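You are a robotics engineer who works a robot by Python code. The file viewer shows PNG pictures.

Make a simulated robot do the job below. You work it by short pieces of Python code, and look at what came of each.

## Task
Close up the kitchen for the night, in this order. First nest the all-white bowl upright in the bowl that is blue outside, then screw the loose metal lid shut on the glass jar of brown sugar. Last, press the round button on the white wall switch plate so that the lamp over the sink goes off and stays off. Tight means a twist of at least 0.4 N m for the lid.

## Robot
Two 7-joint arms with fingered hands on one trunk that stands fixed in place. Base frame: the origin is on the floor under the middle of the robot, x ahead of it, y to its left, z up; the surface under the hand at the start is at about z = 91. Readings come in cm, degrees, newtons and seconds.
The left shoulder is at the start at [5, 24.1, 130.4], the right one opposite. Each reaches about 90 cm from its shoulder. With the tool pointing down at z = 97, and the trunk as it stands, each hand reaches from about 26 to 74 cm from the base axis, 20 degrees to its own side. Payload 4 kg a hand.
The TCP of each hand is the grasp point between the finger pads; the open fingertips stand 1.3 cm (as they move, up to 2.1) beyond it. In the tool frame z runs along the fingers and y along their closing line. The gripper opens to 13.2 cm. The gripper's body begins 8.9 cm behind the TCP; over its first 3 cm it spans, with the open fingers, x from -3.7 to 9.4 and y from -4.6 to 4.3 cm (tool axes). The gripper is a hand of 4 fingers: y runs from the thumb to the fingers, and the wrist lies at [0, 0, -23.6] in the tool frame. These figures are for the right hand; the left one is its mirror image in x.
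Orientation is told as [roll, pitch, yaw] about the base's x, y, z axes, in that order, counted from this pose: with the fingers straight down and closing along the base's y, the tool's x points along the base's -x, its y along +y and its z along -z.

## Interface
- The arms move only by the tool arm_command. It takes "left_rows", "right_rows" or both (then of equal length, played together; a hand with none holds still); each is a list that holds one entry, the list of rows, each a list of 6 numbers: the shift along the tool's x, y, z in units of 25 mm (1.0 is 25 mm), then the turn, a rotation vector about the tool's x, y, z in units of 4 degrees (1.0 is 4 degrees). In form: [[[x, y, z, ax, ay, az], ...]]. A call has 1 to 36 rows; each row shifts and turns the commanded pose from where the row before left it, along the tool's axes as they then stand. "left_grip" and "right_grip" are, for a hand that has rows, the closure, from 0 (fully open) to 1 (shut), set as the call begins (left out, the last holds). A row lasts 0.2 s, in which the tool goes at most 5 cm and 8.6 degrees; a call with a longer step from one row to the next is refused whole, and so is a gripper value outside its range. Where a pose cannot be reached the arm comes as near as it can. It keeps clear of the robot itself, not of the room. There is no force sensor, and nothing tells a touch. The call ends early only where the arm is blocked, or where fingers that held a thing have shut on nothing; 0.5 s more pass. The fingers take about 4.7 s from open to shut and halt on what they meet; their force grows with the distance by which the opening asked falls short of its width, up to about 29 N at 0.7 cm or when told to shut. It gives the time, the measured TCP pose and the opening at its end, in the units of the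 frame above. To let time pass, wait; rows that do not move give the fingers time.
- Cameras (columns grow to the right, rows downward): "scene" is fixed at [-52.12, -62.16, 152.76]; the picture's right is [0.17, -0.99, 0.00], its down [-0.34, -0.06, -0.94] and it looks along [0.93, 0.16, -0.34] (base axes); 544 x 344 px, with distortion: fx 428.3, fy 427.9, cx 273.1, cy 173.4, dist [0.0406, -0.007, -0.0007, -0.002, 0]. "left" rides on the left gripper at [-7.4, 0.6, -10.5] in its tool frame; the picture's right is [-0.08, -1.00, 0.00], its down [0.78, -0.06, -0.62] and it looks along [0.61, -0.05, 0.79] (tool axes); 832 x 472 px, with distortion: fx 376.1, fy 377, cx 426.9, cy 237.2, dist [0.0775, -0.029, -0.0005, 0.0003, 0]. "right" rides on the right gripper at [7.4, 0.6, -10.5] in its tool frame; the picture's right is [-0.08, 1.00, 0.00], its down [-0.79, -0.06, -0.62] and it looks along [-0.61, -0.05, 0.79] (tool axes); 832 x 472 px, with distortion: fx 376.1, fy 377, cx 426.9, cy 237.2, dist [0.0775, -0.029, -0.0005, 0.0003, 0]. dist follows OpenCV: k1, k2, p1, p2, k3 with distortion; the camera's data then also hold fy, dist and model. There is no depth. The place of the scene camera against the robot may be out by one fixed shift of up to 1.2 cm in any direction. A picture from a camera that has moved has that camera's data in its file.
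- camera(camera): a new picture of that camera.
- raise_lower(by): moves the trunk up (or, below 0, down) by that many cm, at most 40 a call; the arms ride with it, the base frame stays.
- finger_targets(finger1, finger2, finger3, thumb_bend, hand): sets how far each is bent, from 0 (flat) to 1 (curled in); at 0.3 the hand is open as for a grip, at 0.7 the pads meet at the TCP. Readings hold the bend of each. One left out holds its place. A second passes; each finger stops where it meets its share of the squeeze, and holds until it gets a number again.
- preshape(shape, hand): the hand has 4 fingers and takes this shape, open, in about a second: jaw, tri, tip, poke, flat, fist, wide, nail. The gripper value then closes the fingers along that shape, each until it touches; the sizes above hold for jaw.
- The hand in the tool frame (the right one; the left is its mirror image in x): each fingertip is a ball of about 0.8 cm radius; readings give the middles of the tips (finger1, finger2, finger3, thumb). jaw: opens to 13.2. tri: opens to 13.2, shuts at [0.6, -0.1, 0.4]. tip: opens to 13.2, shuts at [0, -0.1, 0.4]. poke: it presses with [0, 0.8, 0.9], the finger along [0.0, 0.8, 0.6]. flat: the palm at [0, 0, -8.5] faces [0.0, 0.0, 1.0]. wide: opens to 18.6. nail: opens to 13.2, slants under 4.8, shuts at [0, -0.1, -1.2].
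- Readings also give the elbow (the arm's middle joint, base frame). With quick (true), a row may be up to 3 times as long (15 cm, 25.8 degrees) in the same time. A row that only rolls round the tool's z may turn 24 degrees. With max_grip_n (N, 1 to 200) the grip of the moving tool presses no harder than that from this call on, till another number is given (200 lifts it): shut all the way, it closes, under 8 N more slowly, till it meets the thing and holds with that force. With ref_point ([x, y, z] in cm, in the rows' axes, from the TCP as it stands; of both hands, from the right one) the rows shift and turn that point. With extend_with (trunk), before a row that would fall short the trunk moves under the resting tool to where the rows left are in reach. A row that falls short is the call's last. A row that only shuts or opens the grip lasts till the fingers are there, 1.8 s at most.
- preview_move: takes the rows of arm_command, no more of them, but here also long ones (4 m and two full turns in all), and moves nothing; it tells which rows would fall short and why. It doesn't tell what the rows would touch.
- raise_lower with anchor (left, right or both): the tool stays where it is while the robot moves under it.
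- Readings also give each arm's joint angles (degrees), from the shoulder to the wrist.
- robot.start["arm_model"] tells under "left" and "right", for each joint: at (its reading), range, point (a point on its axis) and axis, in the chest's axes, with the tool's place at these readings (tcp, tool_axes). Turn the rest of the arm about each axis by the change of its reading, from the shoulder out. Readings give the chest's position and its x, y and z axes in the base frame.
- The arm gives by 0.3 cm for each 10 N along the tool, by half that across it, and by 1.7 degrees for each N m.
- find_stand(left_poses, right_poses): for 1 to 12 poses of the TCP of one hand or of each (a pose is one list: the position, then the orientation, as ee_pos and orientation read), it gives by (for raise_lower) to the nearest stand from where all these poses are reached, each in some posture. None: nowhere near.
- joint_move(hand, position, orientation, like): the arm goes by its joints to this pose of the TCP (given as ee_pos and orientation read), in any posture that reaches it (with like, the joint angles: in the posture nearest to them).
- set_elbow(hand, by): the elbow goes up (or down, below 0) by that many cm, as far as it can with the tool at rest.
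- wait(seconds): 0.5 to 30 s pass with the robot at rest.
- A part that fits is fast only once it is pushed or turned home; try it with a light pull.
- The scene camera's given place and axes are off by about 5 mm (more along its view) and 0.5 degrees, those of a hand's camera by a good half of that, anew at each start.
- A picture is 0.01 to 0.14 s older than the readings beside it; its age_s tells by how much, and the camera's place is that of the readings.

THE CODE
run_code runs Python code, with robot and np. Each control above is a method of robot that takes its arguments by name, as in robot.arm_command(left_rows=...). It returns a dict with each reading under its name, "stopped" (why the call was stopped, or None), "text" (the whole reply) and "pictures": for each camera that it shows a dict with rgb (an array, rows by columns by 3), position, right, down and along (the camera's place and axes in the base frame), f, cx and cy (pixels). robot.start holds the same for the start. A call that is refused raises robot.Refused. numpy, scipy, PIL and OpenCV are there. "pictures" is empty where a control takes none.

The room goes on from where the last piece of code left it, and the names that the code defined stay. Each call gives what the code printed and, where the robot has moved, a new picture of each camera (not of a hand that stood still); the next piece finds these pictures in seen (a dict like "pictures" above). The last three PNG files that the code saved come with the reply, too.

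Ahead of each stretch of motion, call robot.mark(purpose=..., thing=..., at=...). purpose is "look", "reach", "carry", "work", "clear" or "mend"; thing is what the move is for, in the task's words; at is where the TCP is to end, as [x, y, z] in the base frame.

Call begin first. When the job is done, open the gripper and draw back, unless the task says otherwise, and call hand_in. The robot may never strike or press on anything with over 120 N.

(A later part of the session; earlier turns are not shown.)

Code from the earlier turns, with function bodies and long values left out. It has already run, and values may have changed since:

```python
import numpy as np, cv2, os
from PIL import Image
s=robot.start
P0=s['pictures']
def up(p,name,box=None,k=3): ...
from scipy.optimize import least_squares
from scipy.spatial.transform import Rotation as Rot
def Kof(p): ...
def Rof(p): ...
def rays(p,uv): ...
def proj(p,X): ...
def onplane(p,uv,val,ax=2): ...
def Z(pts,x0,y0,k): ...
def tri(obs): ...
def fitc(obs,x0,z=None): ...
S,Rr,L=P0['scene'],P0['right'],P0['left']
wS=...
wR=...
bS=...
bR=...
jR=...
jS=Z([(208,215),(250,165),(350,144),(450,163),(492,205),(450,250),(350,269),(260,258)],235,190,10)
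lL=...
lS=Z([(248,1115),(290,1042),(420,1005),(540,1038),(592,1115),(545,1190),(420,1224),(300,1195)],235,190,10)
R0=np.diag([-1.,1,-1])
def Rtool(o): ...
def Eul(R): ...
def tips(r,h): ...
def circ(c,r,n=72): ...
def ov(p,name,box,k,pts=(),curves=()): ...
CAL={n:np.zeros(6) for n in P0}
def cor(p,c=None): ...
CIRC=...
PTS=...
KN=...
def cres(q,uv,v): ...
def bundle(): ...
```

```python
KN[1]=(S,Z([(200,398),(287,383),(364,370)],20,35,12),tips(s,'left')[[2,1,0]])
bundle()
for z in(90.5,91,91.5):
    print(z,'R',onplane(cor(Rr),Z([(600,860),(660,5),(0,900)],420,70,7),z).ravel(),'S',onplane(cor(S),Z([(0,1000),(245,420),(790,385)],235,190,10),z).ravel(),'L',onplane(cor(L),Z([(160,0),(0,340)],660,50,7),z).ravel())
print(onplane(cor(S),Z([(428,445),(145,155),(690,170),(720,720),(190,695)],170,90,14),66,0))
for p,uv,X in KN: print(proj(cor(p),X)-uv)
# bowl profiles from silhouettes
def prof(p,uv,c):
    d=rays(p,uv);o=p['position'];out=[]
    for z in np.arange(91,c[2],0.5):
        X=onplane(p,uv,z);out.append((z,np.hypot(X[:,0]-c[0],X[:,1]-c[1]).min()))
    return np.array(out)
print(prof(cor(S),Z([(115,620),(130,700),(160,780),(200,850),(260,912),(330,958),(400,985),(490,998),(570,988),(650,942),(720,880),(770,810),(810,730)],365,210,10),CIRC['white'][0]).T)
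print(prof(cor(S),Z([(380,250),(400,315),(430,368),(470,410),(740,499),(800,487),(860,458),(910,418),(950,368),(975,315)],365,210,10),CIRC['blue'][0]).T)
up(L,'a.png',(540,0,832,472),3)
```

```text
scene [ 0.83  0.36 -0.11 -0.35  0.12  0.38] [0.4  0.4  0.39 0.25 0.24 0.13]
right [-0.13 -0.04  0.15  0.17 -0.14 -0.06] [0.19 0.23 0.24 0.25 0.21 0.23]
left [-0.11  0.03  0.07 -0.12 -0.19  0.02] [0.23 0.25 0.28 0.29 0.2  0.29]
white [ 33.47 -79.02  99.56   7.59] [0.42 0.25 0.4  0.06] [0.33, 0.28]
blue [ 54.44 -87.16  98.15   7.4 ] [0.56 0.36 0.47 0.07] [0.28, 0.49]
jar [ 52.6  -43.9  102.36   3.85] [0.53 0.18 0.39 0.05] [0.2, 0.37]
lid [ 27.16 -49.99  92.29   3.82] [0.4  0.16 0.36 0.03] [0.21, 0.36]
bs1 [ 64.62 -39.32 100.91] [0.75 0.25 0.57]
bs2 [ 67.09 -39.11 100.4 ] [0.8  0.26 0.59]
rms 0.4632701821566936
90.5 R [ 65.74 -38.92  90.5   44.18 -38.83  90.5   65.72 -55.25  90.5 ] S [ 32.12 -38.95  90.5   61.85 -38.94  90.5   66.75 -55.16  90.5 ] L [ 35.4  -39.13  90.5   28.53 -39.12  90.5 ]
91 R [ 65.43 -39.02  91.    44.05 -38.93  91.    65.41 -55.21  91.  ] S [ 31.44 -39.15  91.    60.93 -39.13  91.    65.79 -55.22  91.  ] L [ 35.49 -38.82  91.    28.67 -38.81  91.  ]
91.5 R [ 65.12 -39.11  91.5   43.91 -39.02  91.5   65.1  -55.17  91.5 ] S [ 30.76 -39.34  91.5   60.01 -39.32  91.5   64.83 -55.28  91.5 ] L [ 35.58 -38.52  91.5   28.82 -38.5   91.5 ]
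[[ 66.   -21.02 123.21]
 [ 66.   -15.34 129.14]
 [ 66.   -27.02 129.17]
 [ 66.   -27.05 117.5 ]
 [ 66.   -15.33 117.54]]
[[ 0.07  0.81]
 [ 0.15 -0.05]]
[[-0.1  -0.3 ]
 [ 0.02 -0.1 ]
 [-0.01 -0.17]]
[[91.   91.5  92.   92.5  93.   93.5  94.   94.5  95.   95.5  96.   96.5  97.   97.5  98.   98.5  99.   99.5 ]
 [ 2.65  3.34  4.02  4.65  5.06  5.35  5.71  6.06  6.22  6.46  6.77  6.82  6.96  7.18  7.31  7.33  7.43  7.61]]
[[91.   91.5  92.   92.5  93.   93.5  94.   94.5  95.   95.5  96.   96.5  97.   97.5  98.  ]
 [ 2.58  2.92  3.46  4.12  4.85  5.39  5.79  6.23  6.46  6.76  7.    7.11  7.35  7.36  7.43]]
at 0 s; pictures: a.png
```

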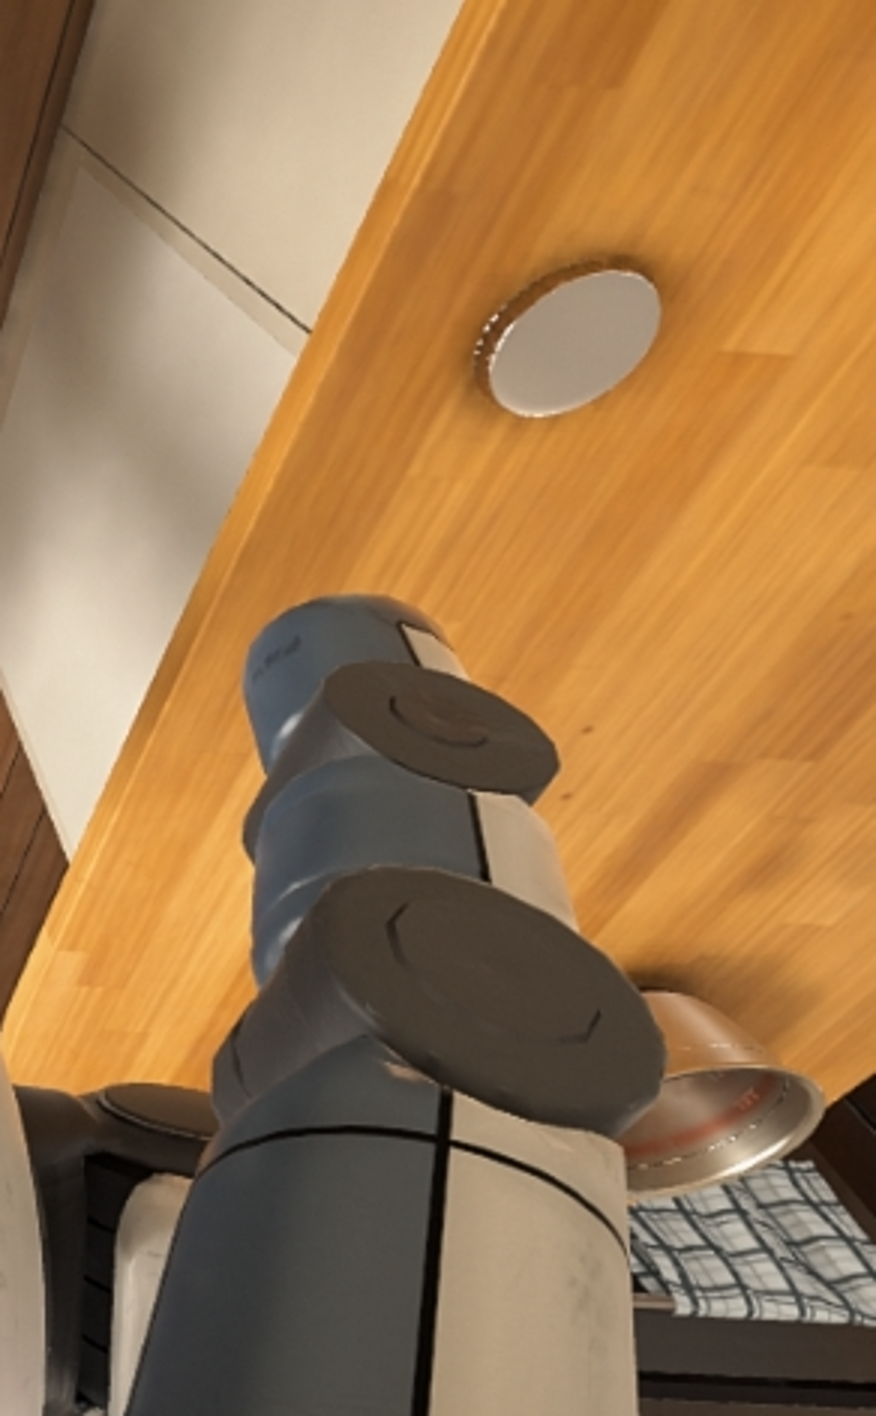

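```python
AM=s['arm_model']
def fk(h,q,chest):
    m=AM[h];R=np.eye(3);t=np.zeros(3);pts=[]
    for i in range(7):
        p=np.array(m['point'][i]);a=np.array(m['axis'][i]);a=a/np.linalg.norm(a)
        pts.append(R@p+t+chest)
        Ri=Rot.from_rotvec(a*np.radians(q[i]-m['at'][i])).as_matrix()
        t=t+R@(p-Ri@p);R=R@Ri
    return R@np.array(m['tcp'])+t+chest,R@np.array(m['tool_axes']).T,np.array(pts)
def ik(h,p,R,q0,chest,w=0.002):
    lo,hi=np.array(AM[h]['range']).T
    def res(q):
        a,b,_=fk(h,q,chest);return np.r_[a-p,np.degrees(Rot.from_matrix(b@R.T).as_rotvec())*.5,w*(q-q0)]
    o=least_squares(res,np.clip(q0,lo+.1,hi-.1),bounds=(lo,hi));return o.x,np.linalg.norm(o.fun[:6])
def unit(v): v=np.array(v,float);return v/np.linalg.norm(v)
def Rzy(z,y):
    z=unit(z);y=unit(np.array(y)-z*np.dot(y,z));return np.c_[np.cross(y,z),y,z]
def rimpose(c,az,tilt,sign,r=7.15,depth=1.3):
    u=np.array([np.cos(np.radians(az)),np.sin(np.radians(az)),0]);t=np.radians(tilt)
    z=u*np.sin(t)+np.array([0,0,-np.cos(t)]);R=Rzy(z,sign*u)
    return np.array(c[:3])-u*r-[0,0,depth]-z*.45,R
chest=np.array(s['chest position'])
W=CIRC['white'][0];B=CIRC['blue'][0]
for sign in(1,-1):
  for dz in(0,-12):
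    for tilt in(20,25,30):
        a=rimpose(W,-54,tilt,sign);b=rimpose([B[0],B[1],101],-54,tilt,sign);c=rimpose([B[0],B[1],110],-54,tilt,sign)
        q=np.array([70,40,-60,50,-100,70,0.]);out=[]
        for p,R in(a,c,b):
            q,e=ik('right',p,R,q,chest+[0,0,dz]);out.append((q.round(0),round(e,2)))
        print(sign,dz,tilt,out)
    print(robot.find_stand(right_poses=[list(p)+list(Eul(R)) for p,R in(a,b,c)])['text'])
for az in(-55,-65):
    RL=Rzy([np.cos(np.radians(az)),np.sin(np.radians(az)),0],[1,0,0])
    print(Eul(RL),robot.find_stand(left_poses=[[52.6,-43.9,96.3]+list(Eul(RL))])['text'])
```

```text
1 0 20 [(array([105.,  25., -66.,  99., -78.,  51., 103.]), np.float64(0.0)), (array([ 95.,  34., -82.,  36., -96.,  68., 163.]), np.float64(0.0)), (array([ 85.,  36., -75.,  32., -92.,  61., 164.]), np.float64(0.0))]
1 0 25 [(array([111.,  27., -62., 103., -70.,  45.,  91.]), np.float64(0.0)), (array([ 97.,  29., -79.,  48., -94.,  60., 155.]), np.float64(0.0)), (array([ 88.,  31., -72.,  45., -90.,  54., 155.]), np.float64(0.0))]
1 0 30 [(array([116.,  29., -59., 107., -60.,  40.,  77.]), np.float64(0.0)), (array([ 99.,  25., -76.,  57., -91.,  53., 148.]), np.float64(0.0)), (array([ 90.,  27., -69.,  54., -86.,  47., 147.]), np.float64(0.0))]
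by: -20.0
1 -12 20 [(array([107.,  18., -85., 101., -85.,  69., 112.]), np.float64(0.0)), (array([106.,  39., -96.,  22., -96.,  80., 171.]), np.float64(0.01)), (array([ 96.,  34., -89.,  35., -91.,  72., 164.]), np.float64(0.0))]
1 -12 25 [(array([110.,  17., -82., 106., -80.,  63., 106.]), np.float64(0.0)), (array([105.,  30., -93.,  41., -94.,  73., 161.]), np.float64(0.0)), (array([ 97.,  28., -86.,  48., -89.,  66., 156.]), np.float64(0.0))]
1 -12 30 [(array([115.,  16., -79., 110., -75.,  57.,  98.]), np.float64(0.0)), (array([106.,  25., -91.,  53., -92.,  67., 154.]), np.float64(0.0)), (array([ 98.,  24., -83.,  57., -87.,  59., 149.]), np.float64(0.0))]
by: -20.0
-1 0 20 [(array([ 82.,  18., -79.,  99., -62.,  75., -67.]), np.float64(0.0)), (array([ 88.,  34., -96.,  36., -78.,  74., -17.]), np.float64(0.0)), (array([ 79.,  36., -90.,  32., -74.,  66., -15.]), np.float64(0.0))]
-1 0 25 [(array([ 77.,  15., -80., 103., -53.,  77., -69.]), np.float64(0.0)), (array([ 85.,  28., -98.,  48., -70.,  72., -23.]), np.float64(0.0)), (array([ 76.,  29., -92.,  45., -66.,  64., -22.]), np.float64(0.0))]
-1 0 30 [(array([ 72.,  13., -81., 107., -44.,  79., -69.]), np.float64(0.0)), (array([  81.,   24., -100.,   57.,  -63.,   70.,  -28.]), np.float64(0.0)), (array([ 73.,  25., -94.,  54., -58.,  62., -27.]), np.float64(0.0))]
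by: -20.0
-1 -12 20 [(array([ 97.,  17., -90., 101., -78.,  78., -66.]), np.float64(0.0)), (array([ 104.,   40., -102.,   22.,  -88.,   81.,   -9.]), np.float64(0.01)), (array([ 93.,  35., -95.,  35., -84.,  75., -16.]), np.float64(0.0))]
-1 -12 25 [(array([ 92.,  16., -92., 106., -69.,  82., -69.]), np.float64(0.0)), (array([  99.,   31., -105.,   42.,  -80.,   79.,  -19.]), np.float64(0.0)), (array([ 90.,  28., -98.,  48., -75.,  72., -23.]), np.float64(0.0))]
-1 -12 30 [(array([ 86.,  14., -93., 110., -60.,  85., -70.]), np.float64(0.0)), (array([  95.,   26., -107.,   53.,  -72.,   77.,  -25.]), np.float64(0.0)), (array([  86.,   24., -100.,   57.,  -67.,   71.,  -28.]), np.float64(0.0))]
by: -20.0
solution.py:74: UserWarning: Gimbal lock detected. Setting third angle to zero since it is not possible to uniquely determine all angles.
[-55. -90.   0.] by: None
[-65. -90.   0.] by: None
at 0 s; pictures: scene
```

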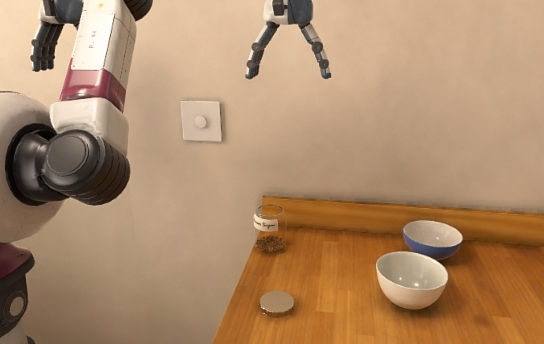

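```python
import warnings,time;warnings.filterwarnings('ignore')
def dirv(az,el): 
    az,el=np.radians([az,el]);return np.array([np.cos(az)*np.cos(el),np.sin(az)*np.cos(el),np.sin(el)])
def Lpose(c,az,el,back=1.2):
    z=dirv(az,el);R=Rzy(z,dirv(az+90,0));return np.array(c)-z*back,R
t0=time.time()
for c in([52.6,-43.9,96.5],[49,-43.5,96.5],[45,-43.5,96.5],[38,-43.5,96.5]):
  for az in(-70,-76,-84):
    p,R=Lpose(c,az,-2)
    o=[]
    for dz in(-10,-20,-31):
        q,e=ik('left',p,R,np.array([80,-15,80,55,0,0,0.]),chest+[0,0,dz]);o.append((q.round(0),round(e,2)))
    print(c,az,o,robot.find_stand(left_poses=[list(p)+list(Eul(R))])['text'],round(time.time()-t0))
```

```text
[52.6, -43.9, 96.5] -70 [(array([ 59., -23.,  92.,  45.,  61.,  -8., -91.]), np.float64(0.29)), (array([ 68., -20.,  95.,  58., -15.,   7.,  -8.]), np.float64(0.0)), (array([ 88., -18.,  88.,  63.,  -0.,  12.,   0.]), np.float64(0.0))] by: None 0
[52.6, -43.9, 96.5] -76 [(array([ 61., -23.,  90.,  41.,  20., -13., -48.]), np.float64(0.68)), (array([ 70., -20.,  94.,  53.,  -9.,  -4., -12.]), np.float64(0.0)), (array([ 88., -18.,  88.,  59.,  -0.,   1.,  -0.]), np.float64(0.0))] by: None 0
[52.6, -43.9, 96.5] -84 [(array([ 63., -23.,  90.,  37.,   2., -23., -29.]), np.float64(1.77)), (array([ 73., -22.,  91.,  42.,  -3., -19., -14.]), np.float64(0.0)), (array([ 89., -20.,  88.,  50.,   0., -14.,  -1.]), np.float64(0.0))] by: None 1
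[49, -43.5, 96.5] -70 [(array([ 48., -20., 103.,  56., -26.,   2., -22.]), np.float64(0.0)), (array([ 69., -17.,  91.,  68., -17.,  15.,  -5.]), np.float64(0.0)), (array([ 88., -16.,  88.,  73.,  -0.,  19.,  -0.]), np.float64(0.0))] by: None 1
[49, -43.5, 96.5] -76 [(array([ 53., -20., 100.,  51., -15.,  -7., -26.]), np.float64(0.0)), (array([ 69., -17.,  92.,  64., -13.,   5.,  -9.]), np.float64(0.0)), (array([ 88., -16.,  88.,  69.,  -0.,   9.,  -0.]), np.float64(0.0))] by: None 1
[49, -43.5, 96.5] -84 [(array([ 59., -22.,  94.,  41.,  -5., -20., -27.]), np.float64(0.0)), (array([ 72., -17.,  91.,  57.,  -6., -10., -12.]), np.float64(0.0)), (array([ 89., -16.,  88.,  62.,  -0.,  -5.,  -0.]), np.float64(0.0))] by: None 1
[45, -43.5, 96.5] -70 [(array([ 48., -18.,  98.,  65., -33.,  10., -12.]), np.float64(0.0)), (array([ 69., -16.,  88.,  76., -17.,  22.,  -3.]), np.float64(0.0)), (array([ 88., -16.,  88.,  80.,  -0.,  27.,  -0.]), np.float64(0.0))] by: None 1
[45, -43.5, 96.5] -76 [(array([ 50., -17.,  98.,  62., -22.,   1., -21.]), np.float64(0.0)), (array([ 69., -15.,  90.,  73., -15.,  12.,  -6.]), np.float64(0.0)), (array([ 88., -15.,  88.,  78.,  -0.,  17.,  -0.]), np.float64(0.0))] by: None 1
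[45, -43.5, 96.5] -84 [(array([ 56., -18.,  94.,  55., -11., -11., -25.]), np.float64(0.0)), (array([ 70., -15.,  90.,  67.,  -9.,  -1., -10.]), np.float64(0.0)), (array([ 89., -14.,  88.,  72.,  -0.,   3.,  -0.]), np.float64(0.0))] by: None 2
[38, -43.5, 96.5] -70 [(array([ 51., -16.,  86.,  77., -36.,  25.,  -1.]), np.float64(0.0)), (array([ 69., -17.,  84.,  87., -17.,  35.,  -2.]), np.float64(0.0)), (array([ 87., -18.,  88.,  91.,  -0.,  39.,  -1.]), np.float64(0.0))] by: None 2
[38, -43.5, 96.5] -76 [(array([ 49., -15.,  91.,  75., -31.,  14., -10.]), np.float64(0.0)), (array([ 69., -15.,  86.,  85., -16.,  25.,  -4.]), np.float64(0.0)), (array([ 88., -15.,  88.,  89.,  -0.,  29.,  -1.]), np.float64(0.0))] by: None 2
[38, -43.5, 96.5] -84 [(array([ 51., -15.,  92.,  71., -20.,   1., -19.]), np.float64(0.0)), (array([ 69., -14.,  88.,  81., -13.,  11.,  -7.]), np.float64(0.0)), (array([ 88., -14.,  88.,  86.,  -0.,  15.,  -1.]), np.float64(0.0))] by: None 2
at 0 s; pictures: scene
```

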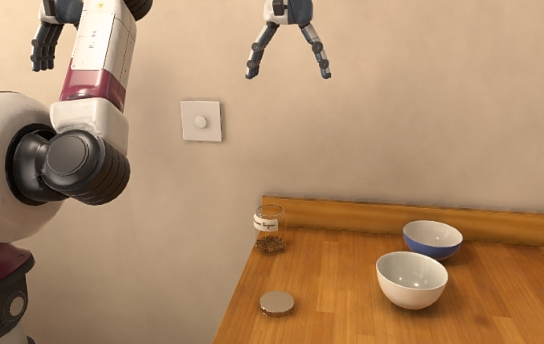

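```python
def rowsof(poses):
    rows=[]
    for (p0,Ra),(p1,Rb) in zip(poses[:-1],poses[1:]):
        rows.append([float(x) for x in np.r_[Ra.T@(p1-p0)/2.5,np.degrees(Rot.from_matrix(Ra.T@Rb).as_rotvec())/4]])
    return rows
def pose(r,h): return np.array(r[h+'_ee_pos'],float),Rtool(r[h+'_orientation'])
CMD={h:pose(s,h) for h in('left','right')}
for c,az in(([52.6,-43.9,96.5],-72),([52.6,-43.9,116.5],-72),([52.6,-43.9,126.5],-72),([45,-43.9,126.5],-80),([45,-35,126.5],-80),([45,-25,126.5],-80)):
    p,R=Lpose(c,az,-2)
    print(c,robot.preview_move(left_rows=[rowsof([CMD['left'],(p,R)])])['text'])
    print('   ',robot.find_stand(left_poses=[list(p)+list(Eul(R))])['text'])
```

```text
[52.6, -43.9, 96.5] left hand would fall short: row 1 (row 1: the arm would meet the robot's body; short by 9.3 cm and 16.0 degrees; no clear posture reaches the last pose from here; with extend_with the robot looks for a place from which the rows are in reach)
left fingertips at the last pose, as now bent (base frame): [[59.5, -41.1, 98.7], [59.4, -41.0, 96.4], [59.4, -40.9, 94.1], [45.1, -45.5, 96.4]]
    by: None
[52.6, -43.9, 116.5] left hand would fall short: row 1 (row 1: the arm would meet the robot's body; short by 3.8 cm and 8.0 degrees; no clear posture reaches the last pose from here; with extend_with the robot looks for a place from which the rows are in reach)
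left fingertips at the last pose, as now bent (base frame): [[59.5, -41.1, 118.7], [59.4, -41.0, 116.4], [59.4, -40.9, 114.1], [45.1, -45.5, 116.4]]
    by: None
[52.6, -43.9, 126.5] left hand would fall short: row 1 (row 1: the arm would meet the robot's body; short by 2.9 cm and 7.0 degrees; no clear posture reaches the last pose from here; with extend_with the robot looks for a place from which the rows are in reach)
left fingertips at the last pose, as now bent (base frame): [[59.5, -41.1, 128.7], [59.4, -41.0, 126.4], [59.4, -40.9, 124.1], [45.1, -45.5, 126.4]]
    by: None
[45, -43.9, 126.5] left hand would fall short: row 1 (row 1: the arm would meet the robot's body; short by 0.8 cm and 2.0 degrees; no clear posture reaches the last pose from here; with extend_with the robot looks for a place from which the rows are in reach)
left fingertips at the last pose, as now bent (base frame): [[52.2, -42.0, 128.7], [52.2, -42.0, 126.4], [52.2, -41.9, 124.1], [37.4, -44.5, 126.4]]
    by: None
[45, -35, 126.5] every row is in reach
left fingertips at the last pose, as now bent (base frame): [[52.2, -33.1, 128.7], [52.2, -33.1, 126.4], [52.2, -33.0, 124.1], [37.4, -35.6, 126.4]]
    by: 0.0
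[45, -25, 126.5] every row is in reach
left fingertips at the last pose, as now bent (base frame): [[52.2, -23.1, 128.7], [52.2, -23.1, 126.4], [52.2, -23.0, 124.1], [37.4, -25.6, 126.4]]
    by: 0.0
at 0 s; pictures: scene
```

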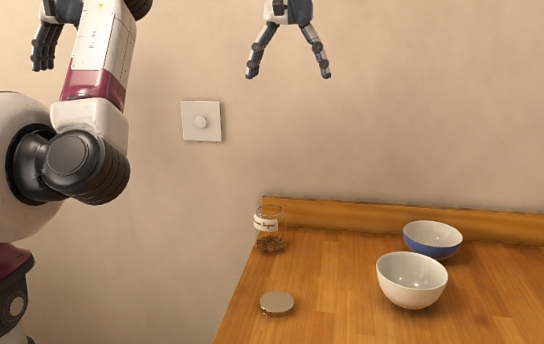

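```python
def fs(h,poses):
    r=robot.find_stand(**{h+'_poses':[[float(x) for x in list(p)+list(Eul(R))] for p,R in poses]});return r['by']
t0=time.time()
for x in(34,38,42,46,49,52.6):
  o=[]
  for az in(-72,-78,-84,-90):
    lo,hi=-48,-36;by=None
    for i in range(6):
        m=(lo+hi)/2;b=fs('left',[Lpose([x,m,96.8],az,-1)])
        if b is None: lo=m
        else: hi=m;by=b
    o.append((az,round(hi,1),by))
  print(x,o,round(time.time()-t0))
```

```text
34 [(-72, -42.0, -10.0), (-78, -42.8, -10.0), (-84, -43.3, -10.0), (-90, -43.3, -10.0)] 3
38 [(-72, -42.2, -10.0), (-78, -42.9, -10.0), (-84, -43.1, -10.0), (-90, -42.9, -10.0)] 6
42 [(-72, -42.0, -10.0), (-78, -42.8, -20.0), (-84, -42.6, -10.0), (-90, -43.5, -20.0)] 9
46 [(-72, -42.2, -20.0), (-78, -42.8, -20.0), (-84, -42.9, -20.0), (-90, -43.7, -20.0)] 12
49 [(-72, -42.6, -20.0), (-78, -42.4, -20.0), (-84, -42.9, -20.0), (-90, -43.3, -30.0)] 15
52.6 [(-72, -42.6, -20.0), (-78, -43.1, -30.0), (-84, -43.1, -30.0), (-90, -41.1, -20.0)] 18
at 0 s; pictures: scene
```

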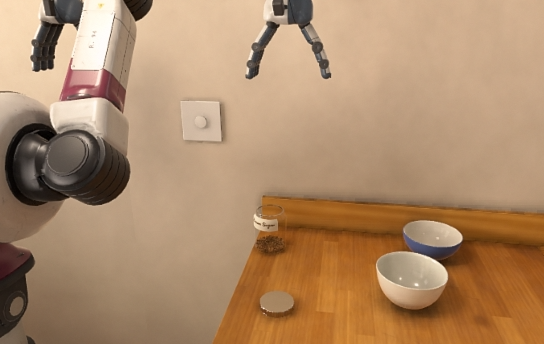

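```python
t0=time.time()
for zz in(96,97.5):
 for el in(-20,-12,-6,0.5,5):
  o=[]
  for az in(-72,-78,-82,-86,-90):
    lo,hi=-48,-38;by=None
    for i in range(6):
        m=(lo+hi)/2;b=fs('left',[Lpose([52.6,m,zz],az,el)])
        if b is None: lo=m
        else: hi=m;by=b
    o.append((az,round(hi,1),by))
  print(zz,el,o,round(time.time()-t0))
```

```text
96 -20 [(-72, -41.3, -20.0), (-78, -41.8, -20.0), (-82, -41.9, -20.0), (-86, -41.6, -20.0), (-90, -41.4, -20.0)] 4
96 -12 [(-72, -41.8, -20.0), (-78, -42.7, -20.0), (-82, -42.7, -20.0), (-86, -42.5, -20.0), (-90, -42.2, -20.0)] 7
96 -6 [(-72, -42.1, -20.0), (-78, -42.7, -20.0), (-82, -42.8, -20.0), (-86, -42.7, -20.0), (-90, -43.9, -30.0)] 11
96 0.5 [(-72, -42.5, -20.0), (-78, -43.2, -30.0), (-82, -43.3, -30.0), (-86, -43.3, -30.0), (-90, -43.6, -30.0)] 15
96 5 [(-72, -41.9, -20.0), (-78, -43.0, -30.0), (-82, -43.0, -30.0), (-86, -43.0, -30.0), (-90, -43.5, -30.0)] 18
97.5 -20 [(-72, -41.3, -20.0), (-78, -41.6, -20.0), (-82, -41.6, -20.0), (-86, -41.6, -20.0), (-90, -41.6, -20.0)] 22
97.5 -12 [(-72, -41.8, -20.0), (-78, -42.7, -20.0), (-82, -42.8, -20.0), (-86, -42.4, -20.0), (-90, -42.4, -20.0)] 26
97.5 -6 [(-72, -41.8, -20.0), (-78, -42.8, -20.0), (-82, -42.8, -20.0), (-86, -42.7, -20.0), (-90, -42.4, -20.0)] 29
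97.5 0.5 [(-72, -42.5, -20.0), (-78, -43.0, -30.0), (-82, -43.0, -30.0), (-86, -43.2, -30.0), (-90, -41.1, -20.0)] 33
97.5 5 [(-72, -42.1, -20.0), (-78, -42.8, -30.0), (-82, -43.0, -30.0), (-86, -42.8, -30.0), (-90, -41.9, -20.0)] 36
at 0 s; pictures: scene
```

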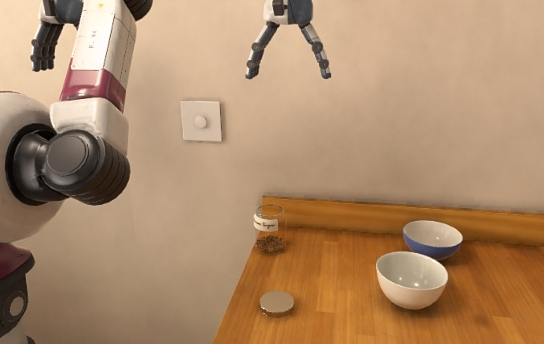

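```python
for sign in(1,-1):
  for tilt in(25,30,35,40):
    a=rimpose(W,-54,tilt,sign);b=rimpose([B[0],B[1],101],-54,tilt,sign);c=rimpose([B[0],B[1],110],-54,tilt,sign)
    print(sign,tilt,robot.preview_move(right_rows=[rowsof([CMD['right'],a,c,b])])['text'])
    print('   ',[fs('right',[x]) for x in(a,c,b)])
```

```text
1 25 every row is in reach
right fingertips at the last pose, as now bent (base frame): [[56.1, -85.5, 102.8], [54.2, -86.8, 102.8], [52.3, -88.2, 102.8], [46.2, -75.9, 96.6]]
    [0.0, 0.0, -20.0]
1 30 every row is in reach
right fingertips at the last pose, as now bent (base frame): [[55.9, -85.2, 103.4], [54.0, -86.6, 103.4], [52.2, -87.9, 103.4], [46.4, -76.1, 96.1]]
    [0.0, -20.0, -20.0]
1 35 every row is in reach
right fingertips at the last pose, as now bent (base frame): [[55.7, -85.0, 104.0], [53.8, -86.3, 104.0], [52.0, -87.7, 104.0], [46.6, -76.4, 95.5]]
    [0.0, -20.0, -20.0]
1 40 every row is in reach
right fingertips at the last pose, as now bent (base frame): [[55.4, -84.6, 104.5], [53.6, -86.0, 104.5], [51.7, -87.4, 104.5], [46.8, -76.7, 95.0]]
    [0.0, -20.0, -30.0]
-1 25 every row is in reach
right fingertips at the last pose, as now bent (base frame): [[44.4, -77.3, 96.6], [46.3, -76.0, 96.6], [48.1, -74.6, 96.6], [54.2, -86.9, 103.0]]
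    [0.0, 0.0, -20.0]
-1 30 every row is in reach
right fingertips at the last pose, as now bent (base frame): [[44.6, -77.6, 96.0], [46.5, -76.2, 96.0], [48.3, -74.9, 96.0], [54.0, -86.6, 103.6]]
    [0.0, -20.0, -20.0]
-1 35 every row is in reach
right fingertips at the last pose, as now bent (base frame): [[44.8, -77.9, 95.5], [46.7, -76.5, 95.5], [48.5, -75.2, 95.5], [53.8, -86.3, 104.1]]
    [0.0, -20.0, -20.0]
-1 40 every row is in reach
right fingertips at the last pose, as now bent (base frame): [[45.0, -78.2, 95.0], [46.9, -76.8, 95.0], [48.8, -75.5, 95.0], [53.6, -86.0, 104.6]]
    [0.0, -20.0, -30.0]
at 0 s; pictures: scene
```

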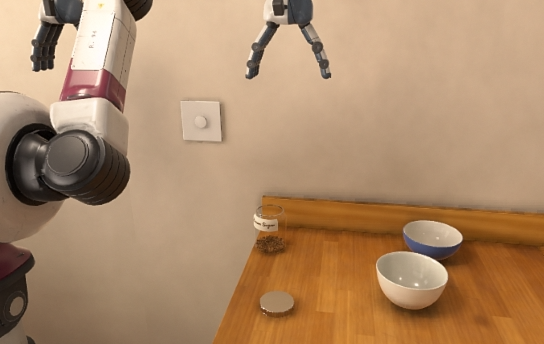

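```python
def pl(poses): return [[float(x) for x in list(p)+list(Eul(R))] for p,R in poses]
LP=Lpose([52.6,-43.1,96],-82,.5)
print(fs('left',[LP]))
for sign in(1,-1):
  for tilt in(25,30):
    a=rimpose(W,-54,tilt,sign);b=rimpose([B[0],B[1],101],-54,tilt,sign);c=rimpose([B[0],B[1],110],-54,tilt,sign)
    print(sign,tilt,[robot.find_stand(left_poses=pl([LP]),right_poses=pl([x]))['by'] for x in (a,c,b)])
print([robot.find_stand(left_poses=pl([LP]),right_poses=[[52.6,-43.9,z,0,0,yaw]])['by'] for z in(103,109) for yaw in range(-180,180,60)])
print([robot.find_stand(left_poses=pl([LP]),right_poses=[[27.2,-50,z,0,0,yaw]])['by'] for z in(93,109) for yaw in range(-180,180,60)])
```

```text
-30.0
1 25 [-30.0, None, -30.0]
1 30 [-30.0, -30.0, -30.0]
-1 25 [-30.0, None, -30.0]
-1 30 [-30.0, -30.0, -30.0]
[None, None, None, None, None, None, -30.0, None, None, None, None, None]
[-30.0, -30.0, -30.0, -30.0, -30.0, -30.0, -30.0, -30.0, -30.0, -30.0, -30.0, -30.0]
at 0 s; pictures: scene
```

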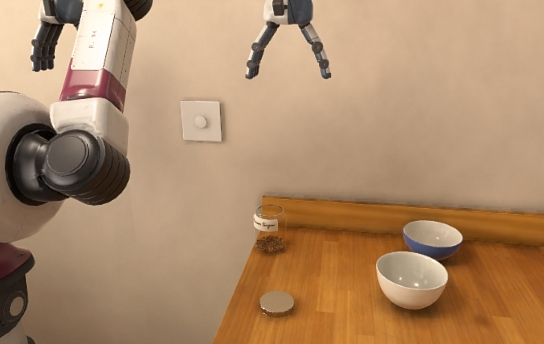

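```python
print([robot.find_stand(right_poses=[[52.6,-43.9,z,0,0,yaw]])['by'] for z in(103,109) for yaw in range(-180,180,60)])
def mindz(LPx,xy,z0):
    out=[]
    for yaw in range(-180,180,45):
        lo,hi=0,24
        for i in range(6):
            m=(lo+hi)/2
            if robot.find_stand(left_poses=pl([LPx]),right_poses=[[xy[0],xy[1],z0+m,0,0,yaw]])['by'] is None: lo=m
            else: hi=m
        out.append(hi)
    return out
t0=time.time()
print('cam up at jar',mindz(LP,(52.6,-43.9),96),time.time()-t0)
p,R=Lpose([45,-25,110],-82,.5)
print('cam up',mindz((p,R),(45,-25),110),time.time()-t0)
print('cam down',mindz((p,R@np.diag([-1,-1,1])),(45,-25),110),time.time()-t0)
```

```text
[0.0, 0.0, 0.0, 0.0, 0.0, 0.0, 0.0, 0.0, 0.0, 0.0, 0.0, 0.0]
cam up at jar [12.375, 16.875, 16.875, 17.25, 16.5, 16.125, 16.5, 16.5] 7.841152667999268
cam up [0.375, 0.375, 0.375, 0.375, 0.375, 0.375, 0.375, 0.375] 15.222671031951904
cam down [0.375, 0.375, 0.375, 0.375, 0.375, 0.375, 0.375, 0.375] 22.733604431152344
at 0 s; pictures: scene
```

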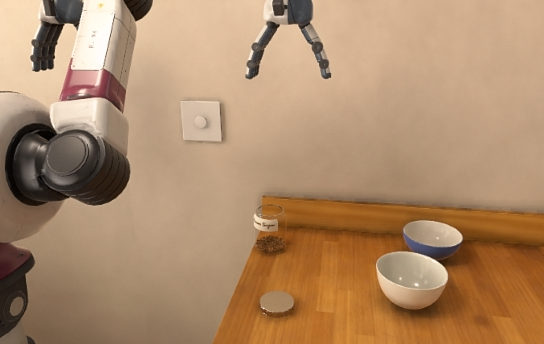

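```python
def mindz(LPx,xy,z0,yaws=(-180,-90,0,90)):
    out=[]
    for yaw in yaws:
        out.append([robot.find_stand(left_poses=pl([LPx]),right_poses=[[xy[0],xy[1],z0+m,0,0,yaw]])['by'] for m in (0,4,7,10,14,18)])
    return out
for c in([45,-25,70],[45,-41,126],[45,-35,96],[45,-41,96],[52.6,-41,96],[52.6,-42.5,96],[52.6,-43.1,96]):
    LPx=Lpose(c,-82,.5);print(c,fs('left',[LPx]),mindz(LPx,c[:2],c[2]))
print([(xy,robot.find_stand(left_poses=pl([LP]),right_poses=[[xy[0],xy[1],103,0,0,0]])['by']) for xy in((52.6,-48),(52.6,-52),(52.6,-56),(52.6,-62),(46,-44),(40,-44),(34,-44))])
```

```text
[45, -25, 70] -30.0 [[-20.0, -20.0, -20.0, -20.0, -30.0, -30.0], [-20.0, -20.0, -20.0, -20.0, -30.0, -30.0], [-20.0, -20.0, -20.0, -20.0, -30.0, -30.0], [-20.0, -20.0, -20.0, -20.0, -30.0, -30.0]]
[45, -41, 126] -10.0 [[-10.0, -10.0, 0.0, 0.0, 0.0, 0.0], [-10.0, -10.0, 0.0, 0.0, 0.0, 0.0], [-10.0, -10.0, 0.0, 0.0, 0.0, 0.0], [-10.0, -10.0, 0.0, 0.0, 0.0, 0.0]]
[45, -35, 96] -20.0 [[-20.0, -20.0, -20.0, -20.0, -20.0, -20.0], [-10.0, -20.0, -20.0, -20.0, -20.0, -20.0], [-20.0, -20.0, -20.0, -20.0, -20.0, -20.0], [-20.0, -20.0, -20.0, -20.0, -20.0, -20.0]]
[45, -41, 96] -20.0 [[-20.0, -20.0, -20.0, -20.0, -20.0, -10.0], [-20.0, -20.0, -10.0, -10.0, -10.0, -10.0], [-20.0, -20.0, -20.0, -20.0, -20.0, -10.0], [-20.0, -20.0, -20.0, -20.0, -20.0, -10.0]]
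[52.6, -41, 96] -30.0 [[-30.0, -20.0, -20.0, -30.0, -30.0, -30.0], [-30.0, -20.0, -20.0, -20.0, -20.0, -20.0], [-30.0, -20.0, -20.0, -20.0, -20.0, -20.0], [-30.0, -20.0, -20.0, -20.0, -20.0, -20.0]]
[52.6, -42.5, 96] -30.0 [[-30.0, -20.0, -20.0, -20.0, -30.0, -30.0], [-30.0, -20.0, -20.0, -20.0, -20.0, -20.0], [-30.0, -20.0, -20.0, -20.0, -20.0, -20.0], [-30.0, -20.0, -20.0, -20.0, -20.0, -20.0]]
[52.6, -43.1, 96] -30.0 [[-30.0, None, None, None, -30.0, -30.0], [-30.0, None, None, None, None, None], [-30.0, None, None, None, None, None], [-30.0, None, None, None, None, None]]
[((52.6, -48), -30.0), ((52.6, -52), -30.0), ((52.6, -56), -30.0), ((52.6, -62), -30.0), ((46, -44), None), ((40, -44), -30.0), ((34, -44), -30.0)]
at 0 s; pictures: scene
```

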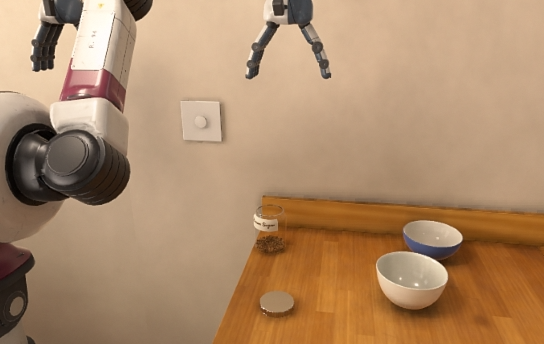

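```python
robot.mark(purpose='reach',thing='all-white bowl',at=[34.7,-51.2,121.7])
r=robot.raise_lower(by=-20)
print(r['text'])
```

```text
t: 3.0
left_ee_pos: [38.7, -1.97, 121.77]
left_orientation: [-0.1, -0.1, 0.1]
left_grip_width: 13.19
left_shape: jaw
left_bend: [0.3, 0.3, 0.3, 0.3]
left_fingertips: [[-2.3, 7.4, 0.5], [-0.02, 7.36, 0.52], [2.34, 7.42, 0.5], [-0.04, -7.62, 0.35]]
left_joint angles: [160.1, 12.2, 91.6, 89.7, 142.0, 100.7, -6.3]
left_elbow: [33.62, 28.48, 136.78]
right_ee_pos: [34.54, -51.22, 121.83]
right_orientation: [-0.1, -0.1, 0.1]
right_grip_width: 13.18
right_shape: jaw
right_bend: [0.3, 0.3, 0.3, 0.3]
right_fingertips: [[2.26, 7.39, 0.53], [0.05, 7.37, 0.44], [-2.3, 7.42, 0.44], [0.05, -7.54, 0.37]]
right_joint angles: [159.7, -11.1, -97.6, 93.2, -143.1, 100.7, -1.3]
right_elbow: [33.54, -20.51, 137.38]
trunk travel left (down, up): [-11.5, 23.6]
chest position: [10.82, 0.04, 110.43]
chest axes: [[0.9534, 0.0, -0.3018], [0.0, 1.0, 0.0], [0.3018, 0.0, 0.9534]]
at 3 s; pictures: scene, right, left
```

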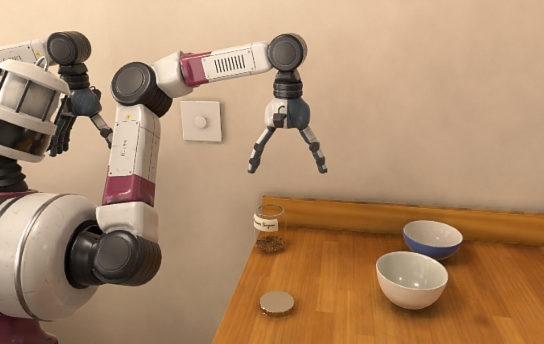

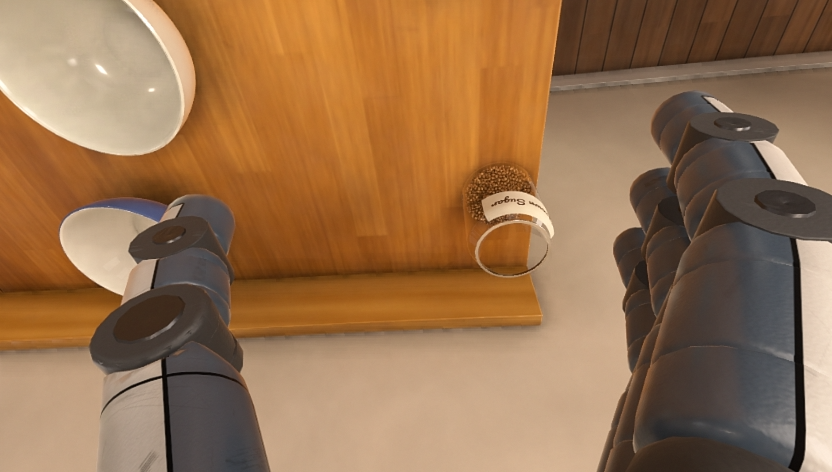

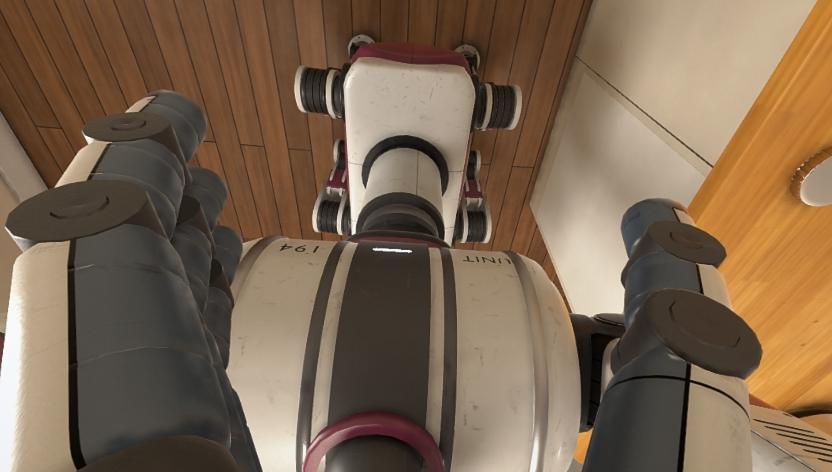

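```python
def grab():
    d={n:dict(p,name=n) for n,p in seen.items()};return d
P1=grab();r1=r
cv=[circ(CIRC[n][0],CIRC[n][0][3]) for n in('white','blue','jar')]
ov(cor(P1['right']),'a.png',(0,0,230,300),4,curves=cv)
ov(cor(P1['right']),'b.png',(440,150,580,340),7,[PTS['bs1'][0],PTS['bs2'][0]],curves=cv)
ov(cor(P1['scene']),'c.png',(235,130,345,190),12,tips(r,'right'))
```

```text
at 3 s; pictures: a.png, b.png, c.png
```

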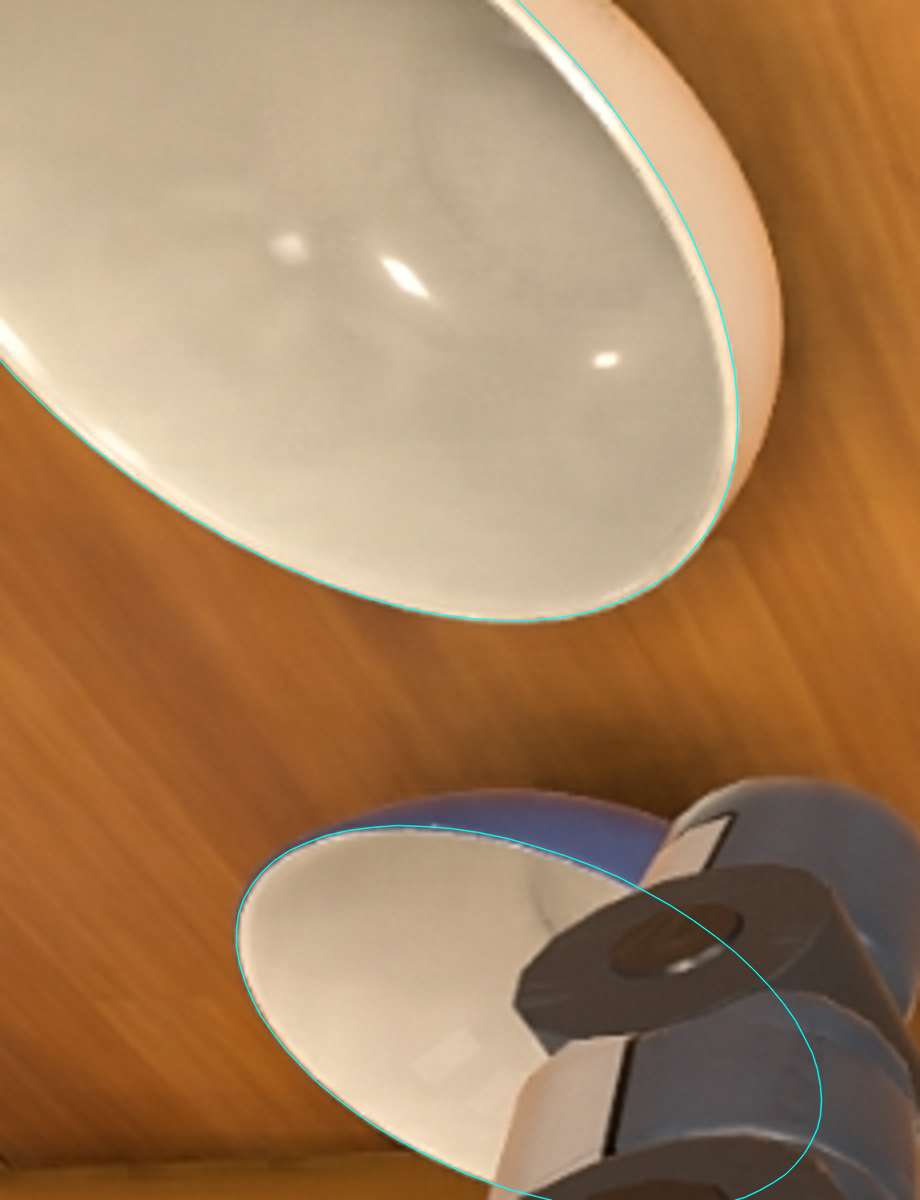

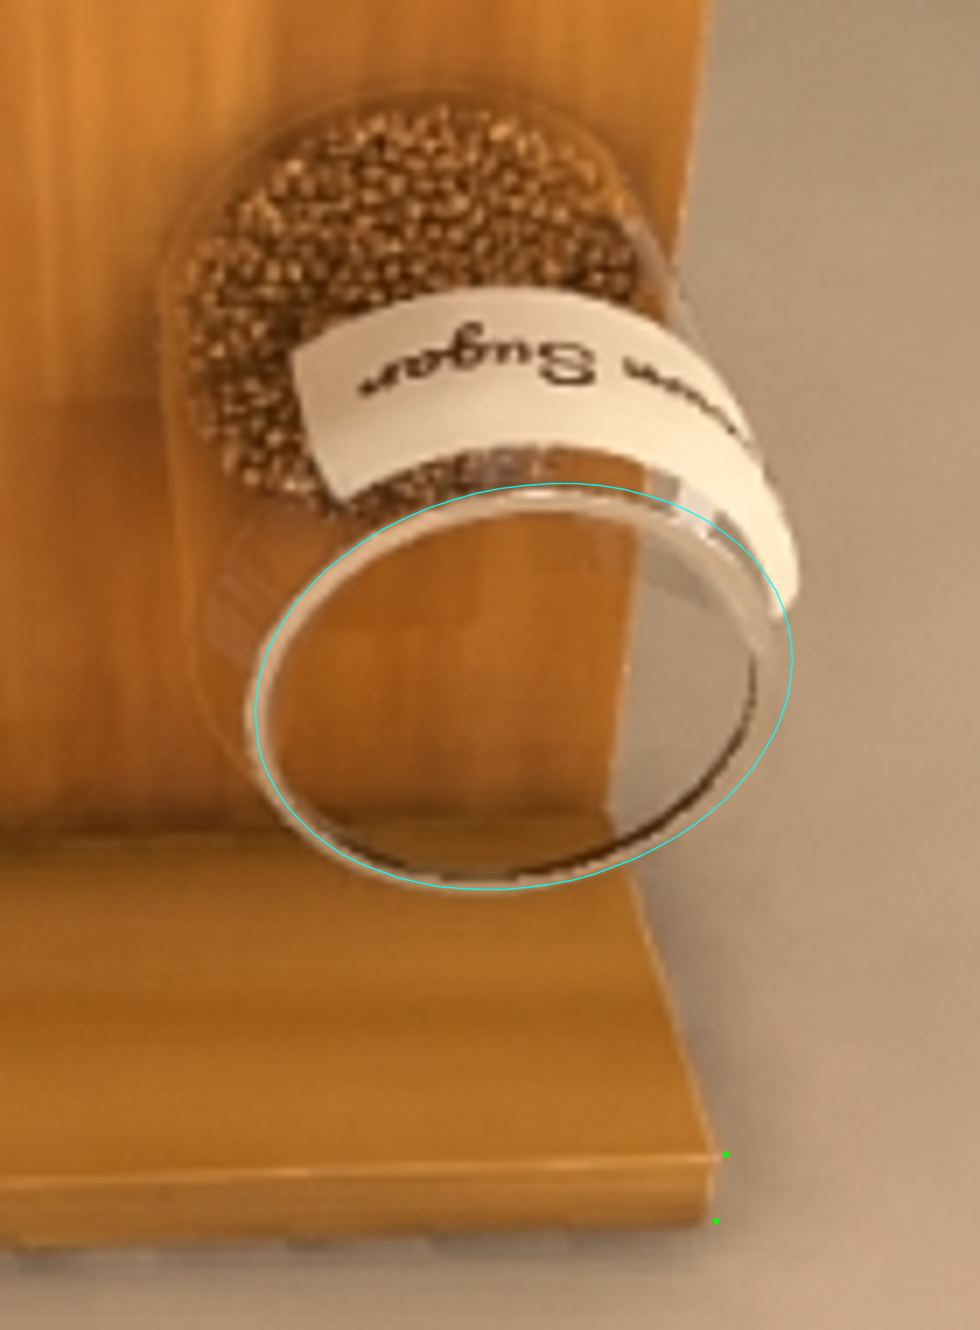

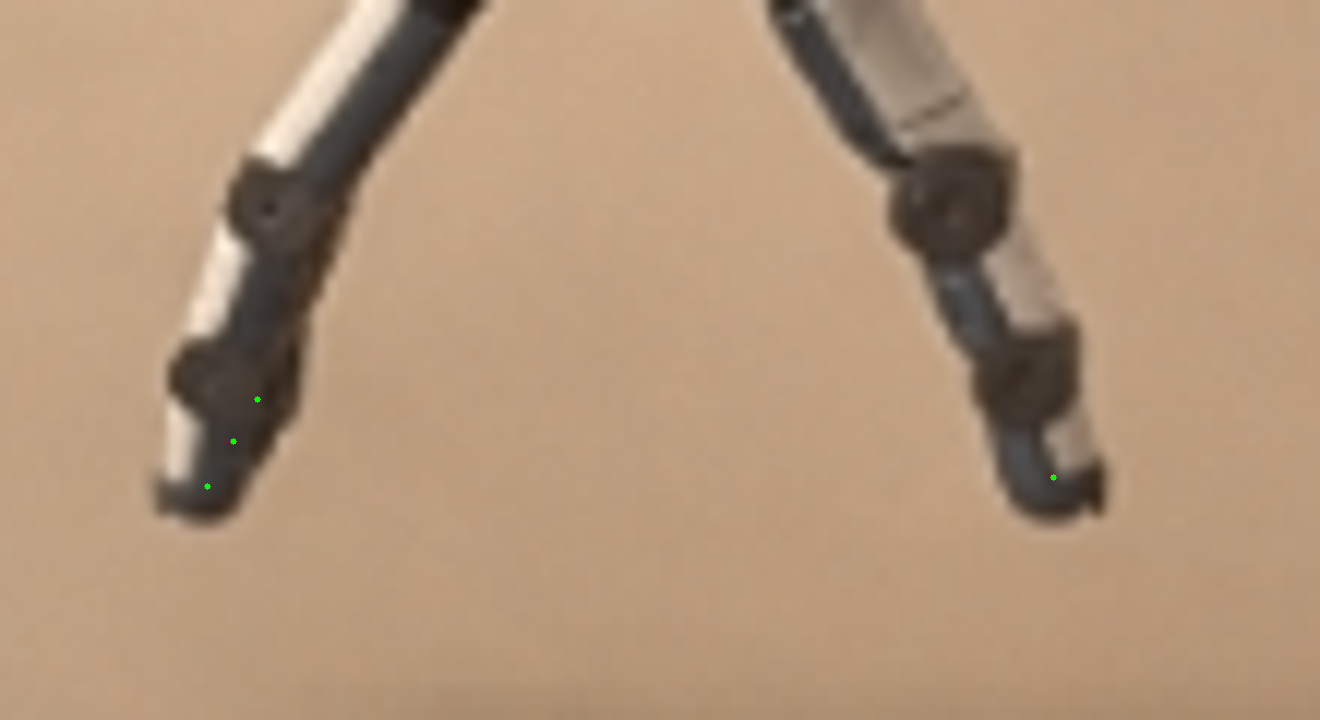

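```python
R1=P1['right']
CIRC['white'][1].append((R1,Z([(2,362),(100,452),(200,522),(300,576),(400,608),(510,623),(600,612),(680,573),(725,505),(737,400),(710,280),(640,152),(560,45)],0,0,4)))
CIRC['blue'][1].append((R1,Z([(236,935),(255,880),(320,840),(410,826),(520,843),(620,879),(262,1025),(330,1098),(410,1150),(485,1183)],0,0,4)))
CIRC['jar'][1].append((R1,Z([(244,715),(275,610),(350,540),(450,499),(550,487),(650,502),(740,560),(782,660),(745,770),(660,845),(570,882),(470,894),(370,875),(290,822)],440,150,7)))
PTS['bs1'][1].append((R1,Z([(718,1157)],440,150,7)));PTS['bs2'][1].append((R1,Z([(709,1224)],440,150,7)))
PTS['cc']=[[65.5,-39,90.8],[(Rr,Z([(598,862)],420,70,7)),(R1,Z([(609,815)],440,150,7))]]
PTS['lab1']=[[48.5,-46,97],[(Rr,Z([(328,388)],420,70,7)),(R1,Z([(292,354)],440,150,7)),(S,Z([(430,407)],235,190,10))]]
PTS['lab2']=[[48.5,-46,100],[(Rr,Z([(357,473)],420,70,7)),(R1,Z([(339,503)],440,150,7)),(S,Z([(420,287)],235,190,10))]]
KN.append((P1['scene'],Z([(203,482),(1050,478)],235,130,12),tips(r,'right')[[0,3]]))
bundle()
from scipy.interpolate import CubicSpline,PchipInterpolator
from scipy.ndimage import gaussian_filter1d
def path(start,wps,v=3.5,w=8.0,n=None,blend=2.5,ramp=2.5):
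    """poses along a rounded polyline through wps, with eased ends"""
    ps=[start]+list(wps);T=[0];
    for (a,Ra),(b,Rb) in zip(ps[:-1],ps[1:]):
        T.append(T[-1]+max(np.linalg.norm(b-a)/v,np.degrees(Rot.from_matrix(Ra.T@Rb).magnitude())/w,1e-3))
    from scipy.spatial.transform import Slerp
    tt=np.linspace(0,T[-1],600);X=np.c_[tuple(np.interp(tt,T,[p[0][i] for p in ps]) for i in range(3))]
    Q=Slerp(T,Rot.from_matrix([p[1] for p in ps]))(tt).as_quat()
    for i in range(1,600):
        if Q[i]@Q[i-1]<0:Q[i]*=-1
    A=np.c_[X,Q]
    if len(wps)>1:
        sg=min(blend/3/(tt[1]),100);pad=np.r_[2*A[0]-A[:0:-1],A,2*A[-1]-A[-2::-1]];A=gaussian_filter1d(pad,sg,axis=0)[599:1199]
    if n is None:n=int(np.ceil(T[-1]+min(ramp,T[-1])))
    rp=min(max(n-T[-1],1e-3),n/2);u=np.linspace(0,n,n*50+1);vel=np.clip(np.minimum(u,n-u)/rp,0,1);sx=np.r_[0,np.cumsum((vel[1:]+vel[:-1])/2)];sx=sx/sx[-1]*T[-1]
    out=[start]
    for k in range(1,n+1):
        a=np.array([np.interp(sx[k*50],tt,A[:,i]) for i in range(7)]);out.append((a[:3],Rot.from_quat(a[3:]).as_matrix()))
    out[-1]=(np.array(wps[-1][0],float),wps[-1][1]);return out
def show(r,hs=('right',)):
    print('t',r['t'],'stopped',r['stopped'],'chest',r['chest position'])
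    for h in hs:
        p,R=pose(r,h);print(h,p,r[h+'_orientation'],'err',p-CMD[h][0],np.degrees(Rot.from_matrix(R@CMD[h][1].T).as_rotvec()),'\n  w',r[h+'_grip_width'],r[h+'_bend'],r[h+'_fingertips'],'\n  q',r[h+'_joint angles'],'elbow',r[h+'_elbow'])
def run(right=None,left=None,**kw):
    global r
    a={}
    if right is not None:a['right_rows']=[rowsof(right)]
    if left is not None:a['left_rows']=[rowsof(left)]
    r=robot.arm_command(**a,**kw);hs=[]
    for h,pp in(('right',right),('left',left)):
        if pp is not None: CMD[h]=pp[-1];hs.append(h)
    show(r,hs)
    if r['stopped'] or 'short' in r['text']: print(r['text'])
    return r
def prev(right=None,left=None):
    a={}
    if right is not None:a['right_rows']=[rowsof(right)]
    if left is not None:a['left_rows']=[rowsof(left)]
    return robot.preview_move(**a)['text']
CMD={h:pose(r,h) for h in('left','right')}
W=CIRC['white'][0];B=CIRC['blue'][0]
G=rimpose(W,-35,30,1,r=7.05,depth=1.6)
pre=(G[0]+[0,0,5.5]-dirv(-35,0)*1.5,G[1])
Rz=lambda a:Rot.from_euler('z',a,degrees=True).as_matrix()
from scipy.spatial.transform import Slerp
def sl(Ra,Rb,f): return Slerp([0,1],Rot.from_matrix([Ra,Rb]))(f).as_matrix()
pp=path(CMD['right'],[(pre[0]+[0,1.5,5],sl(CMD['right'][1],G[1],.85)),pre])
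print(len(pp),G[0],Eul(G[1]),prev(pp))
d=np.array([B[0]-W[0],B[1]-W[1],0])
print(prev(pp+[G,(G[0]+[0,0,10],G[1]),(G[0]+d+[0,0,10],G[1]),(G[0]+d+[0,0,1],G[1])]))
print(prev([CMD['right'],CMD['right']]),tips(r,'right'))
```

```text
scene [ 0.71  0.72 -0.19 -0.12  0.23  0.27] [0.33 0.32 0.24 0.2  0.19 0.09]
right [-0.02 -0.06  0.16 -0.07 -0.32 -0.13] [0.14 0.17 0.22 0.09 0.15 0.17]
left [-0.09  0.03  0.05 -0.11 -0.13  0.03] [0.23 0.25 0.28 0.29 0.19 0.29]
white [ 33.68 -79.17  99.49   7.63] [0.28 0.14 0.18 0.03] [0.37, 0.37, 0.37]
blue [ 54.69 -87.35  98.25   7.45] [0.33 0.18 0.21 0.04] [0.34, 0.5, 0.46]
jar [ 52.82 -44.03 102.35   3.88] [0.28 0.13 0.18 0.02] [0.22, 0.5, 0.32]
lid [ 27.2  -50.1   92.31   3.83] [0.39 0.14 0.31 0.03] [0.23, 0.36]
bs1 [ 64.83 -39.45 100.98] [0.42 0.19 0.33]
bs2 [ 67.31 -39.24 100.47] [0.44 0.2  0.34]
cc [ 65.73 -39.27  91.1 ] [0.6  0.24 0.68]
lab1 [ 49.13 -46.82  98.34] [0.31 0.14 0.31]
lab2 [ 49.56 -46.49 101.64] [0.31 0.14 0.29]
rms 0.500543645034823
20 [ 27.72 -74.99  98.28] [  30.    0. -125.] every row is in reach
right fingertips at the last pose, as now bent (base frame): [[33.4, -76.0, 107.0], [32.1, -77.9, 107.0], [30.8, -79.8, 107.0], [21.5, -70.5, 99.6]]
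every row is in reach
right fingertips at the last pose, as now bent (base frame): [[55.6, -85.1, 102.4], [54.3, -87.0, 102.4], [53.0, -88.8, 102.4], [43.7, -79.5, 95.1]]
every row is in reach
right fingertips at the last pose, as now bent (base frame): [[32.5, -43.8, 121.3], [34.8, -43.8, 121.3], [37.1, -43.8, 121.3], [34.8, -58.7, 121.4]] [[ 32.27 -43.83 121.28]
 [ 34.48 -43.85 121.38]
 [ 36.83 -43.8  121.38]
 [ 34.5  -58.76 121.47]]
at 3 s; pictures: scene
```

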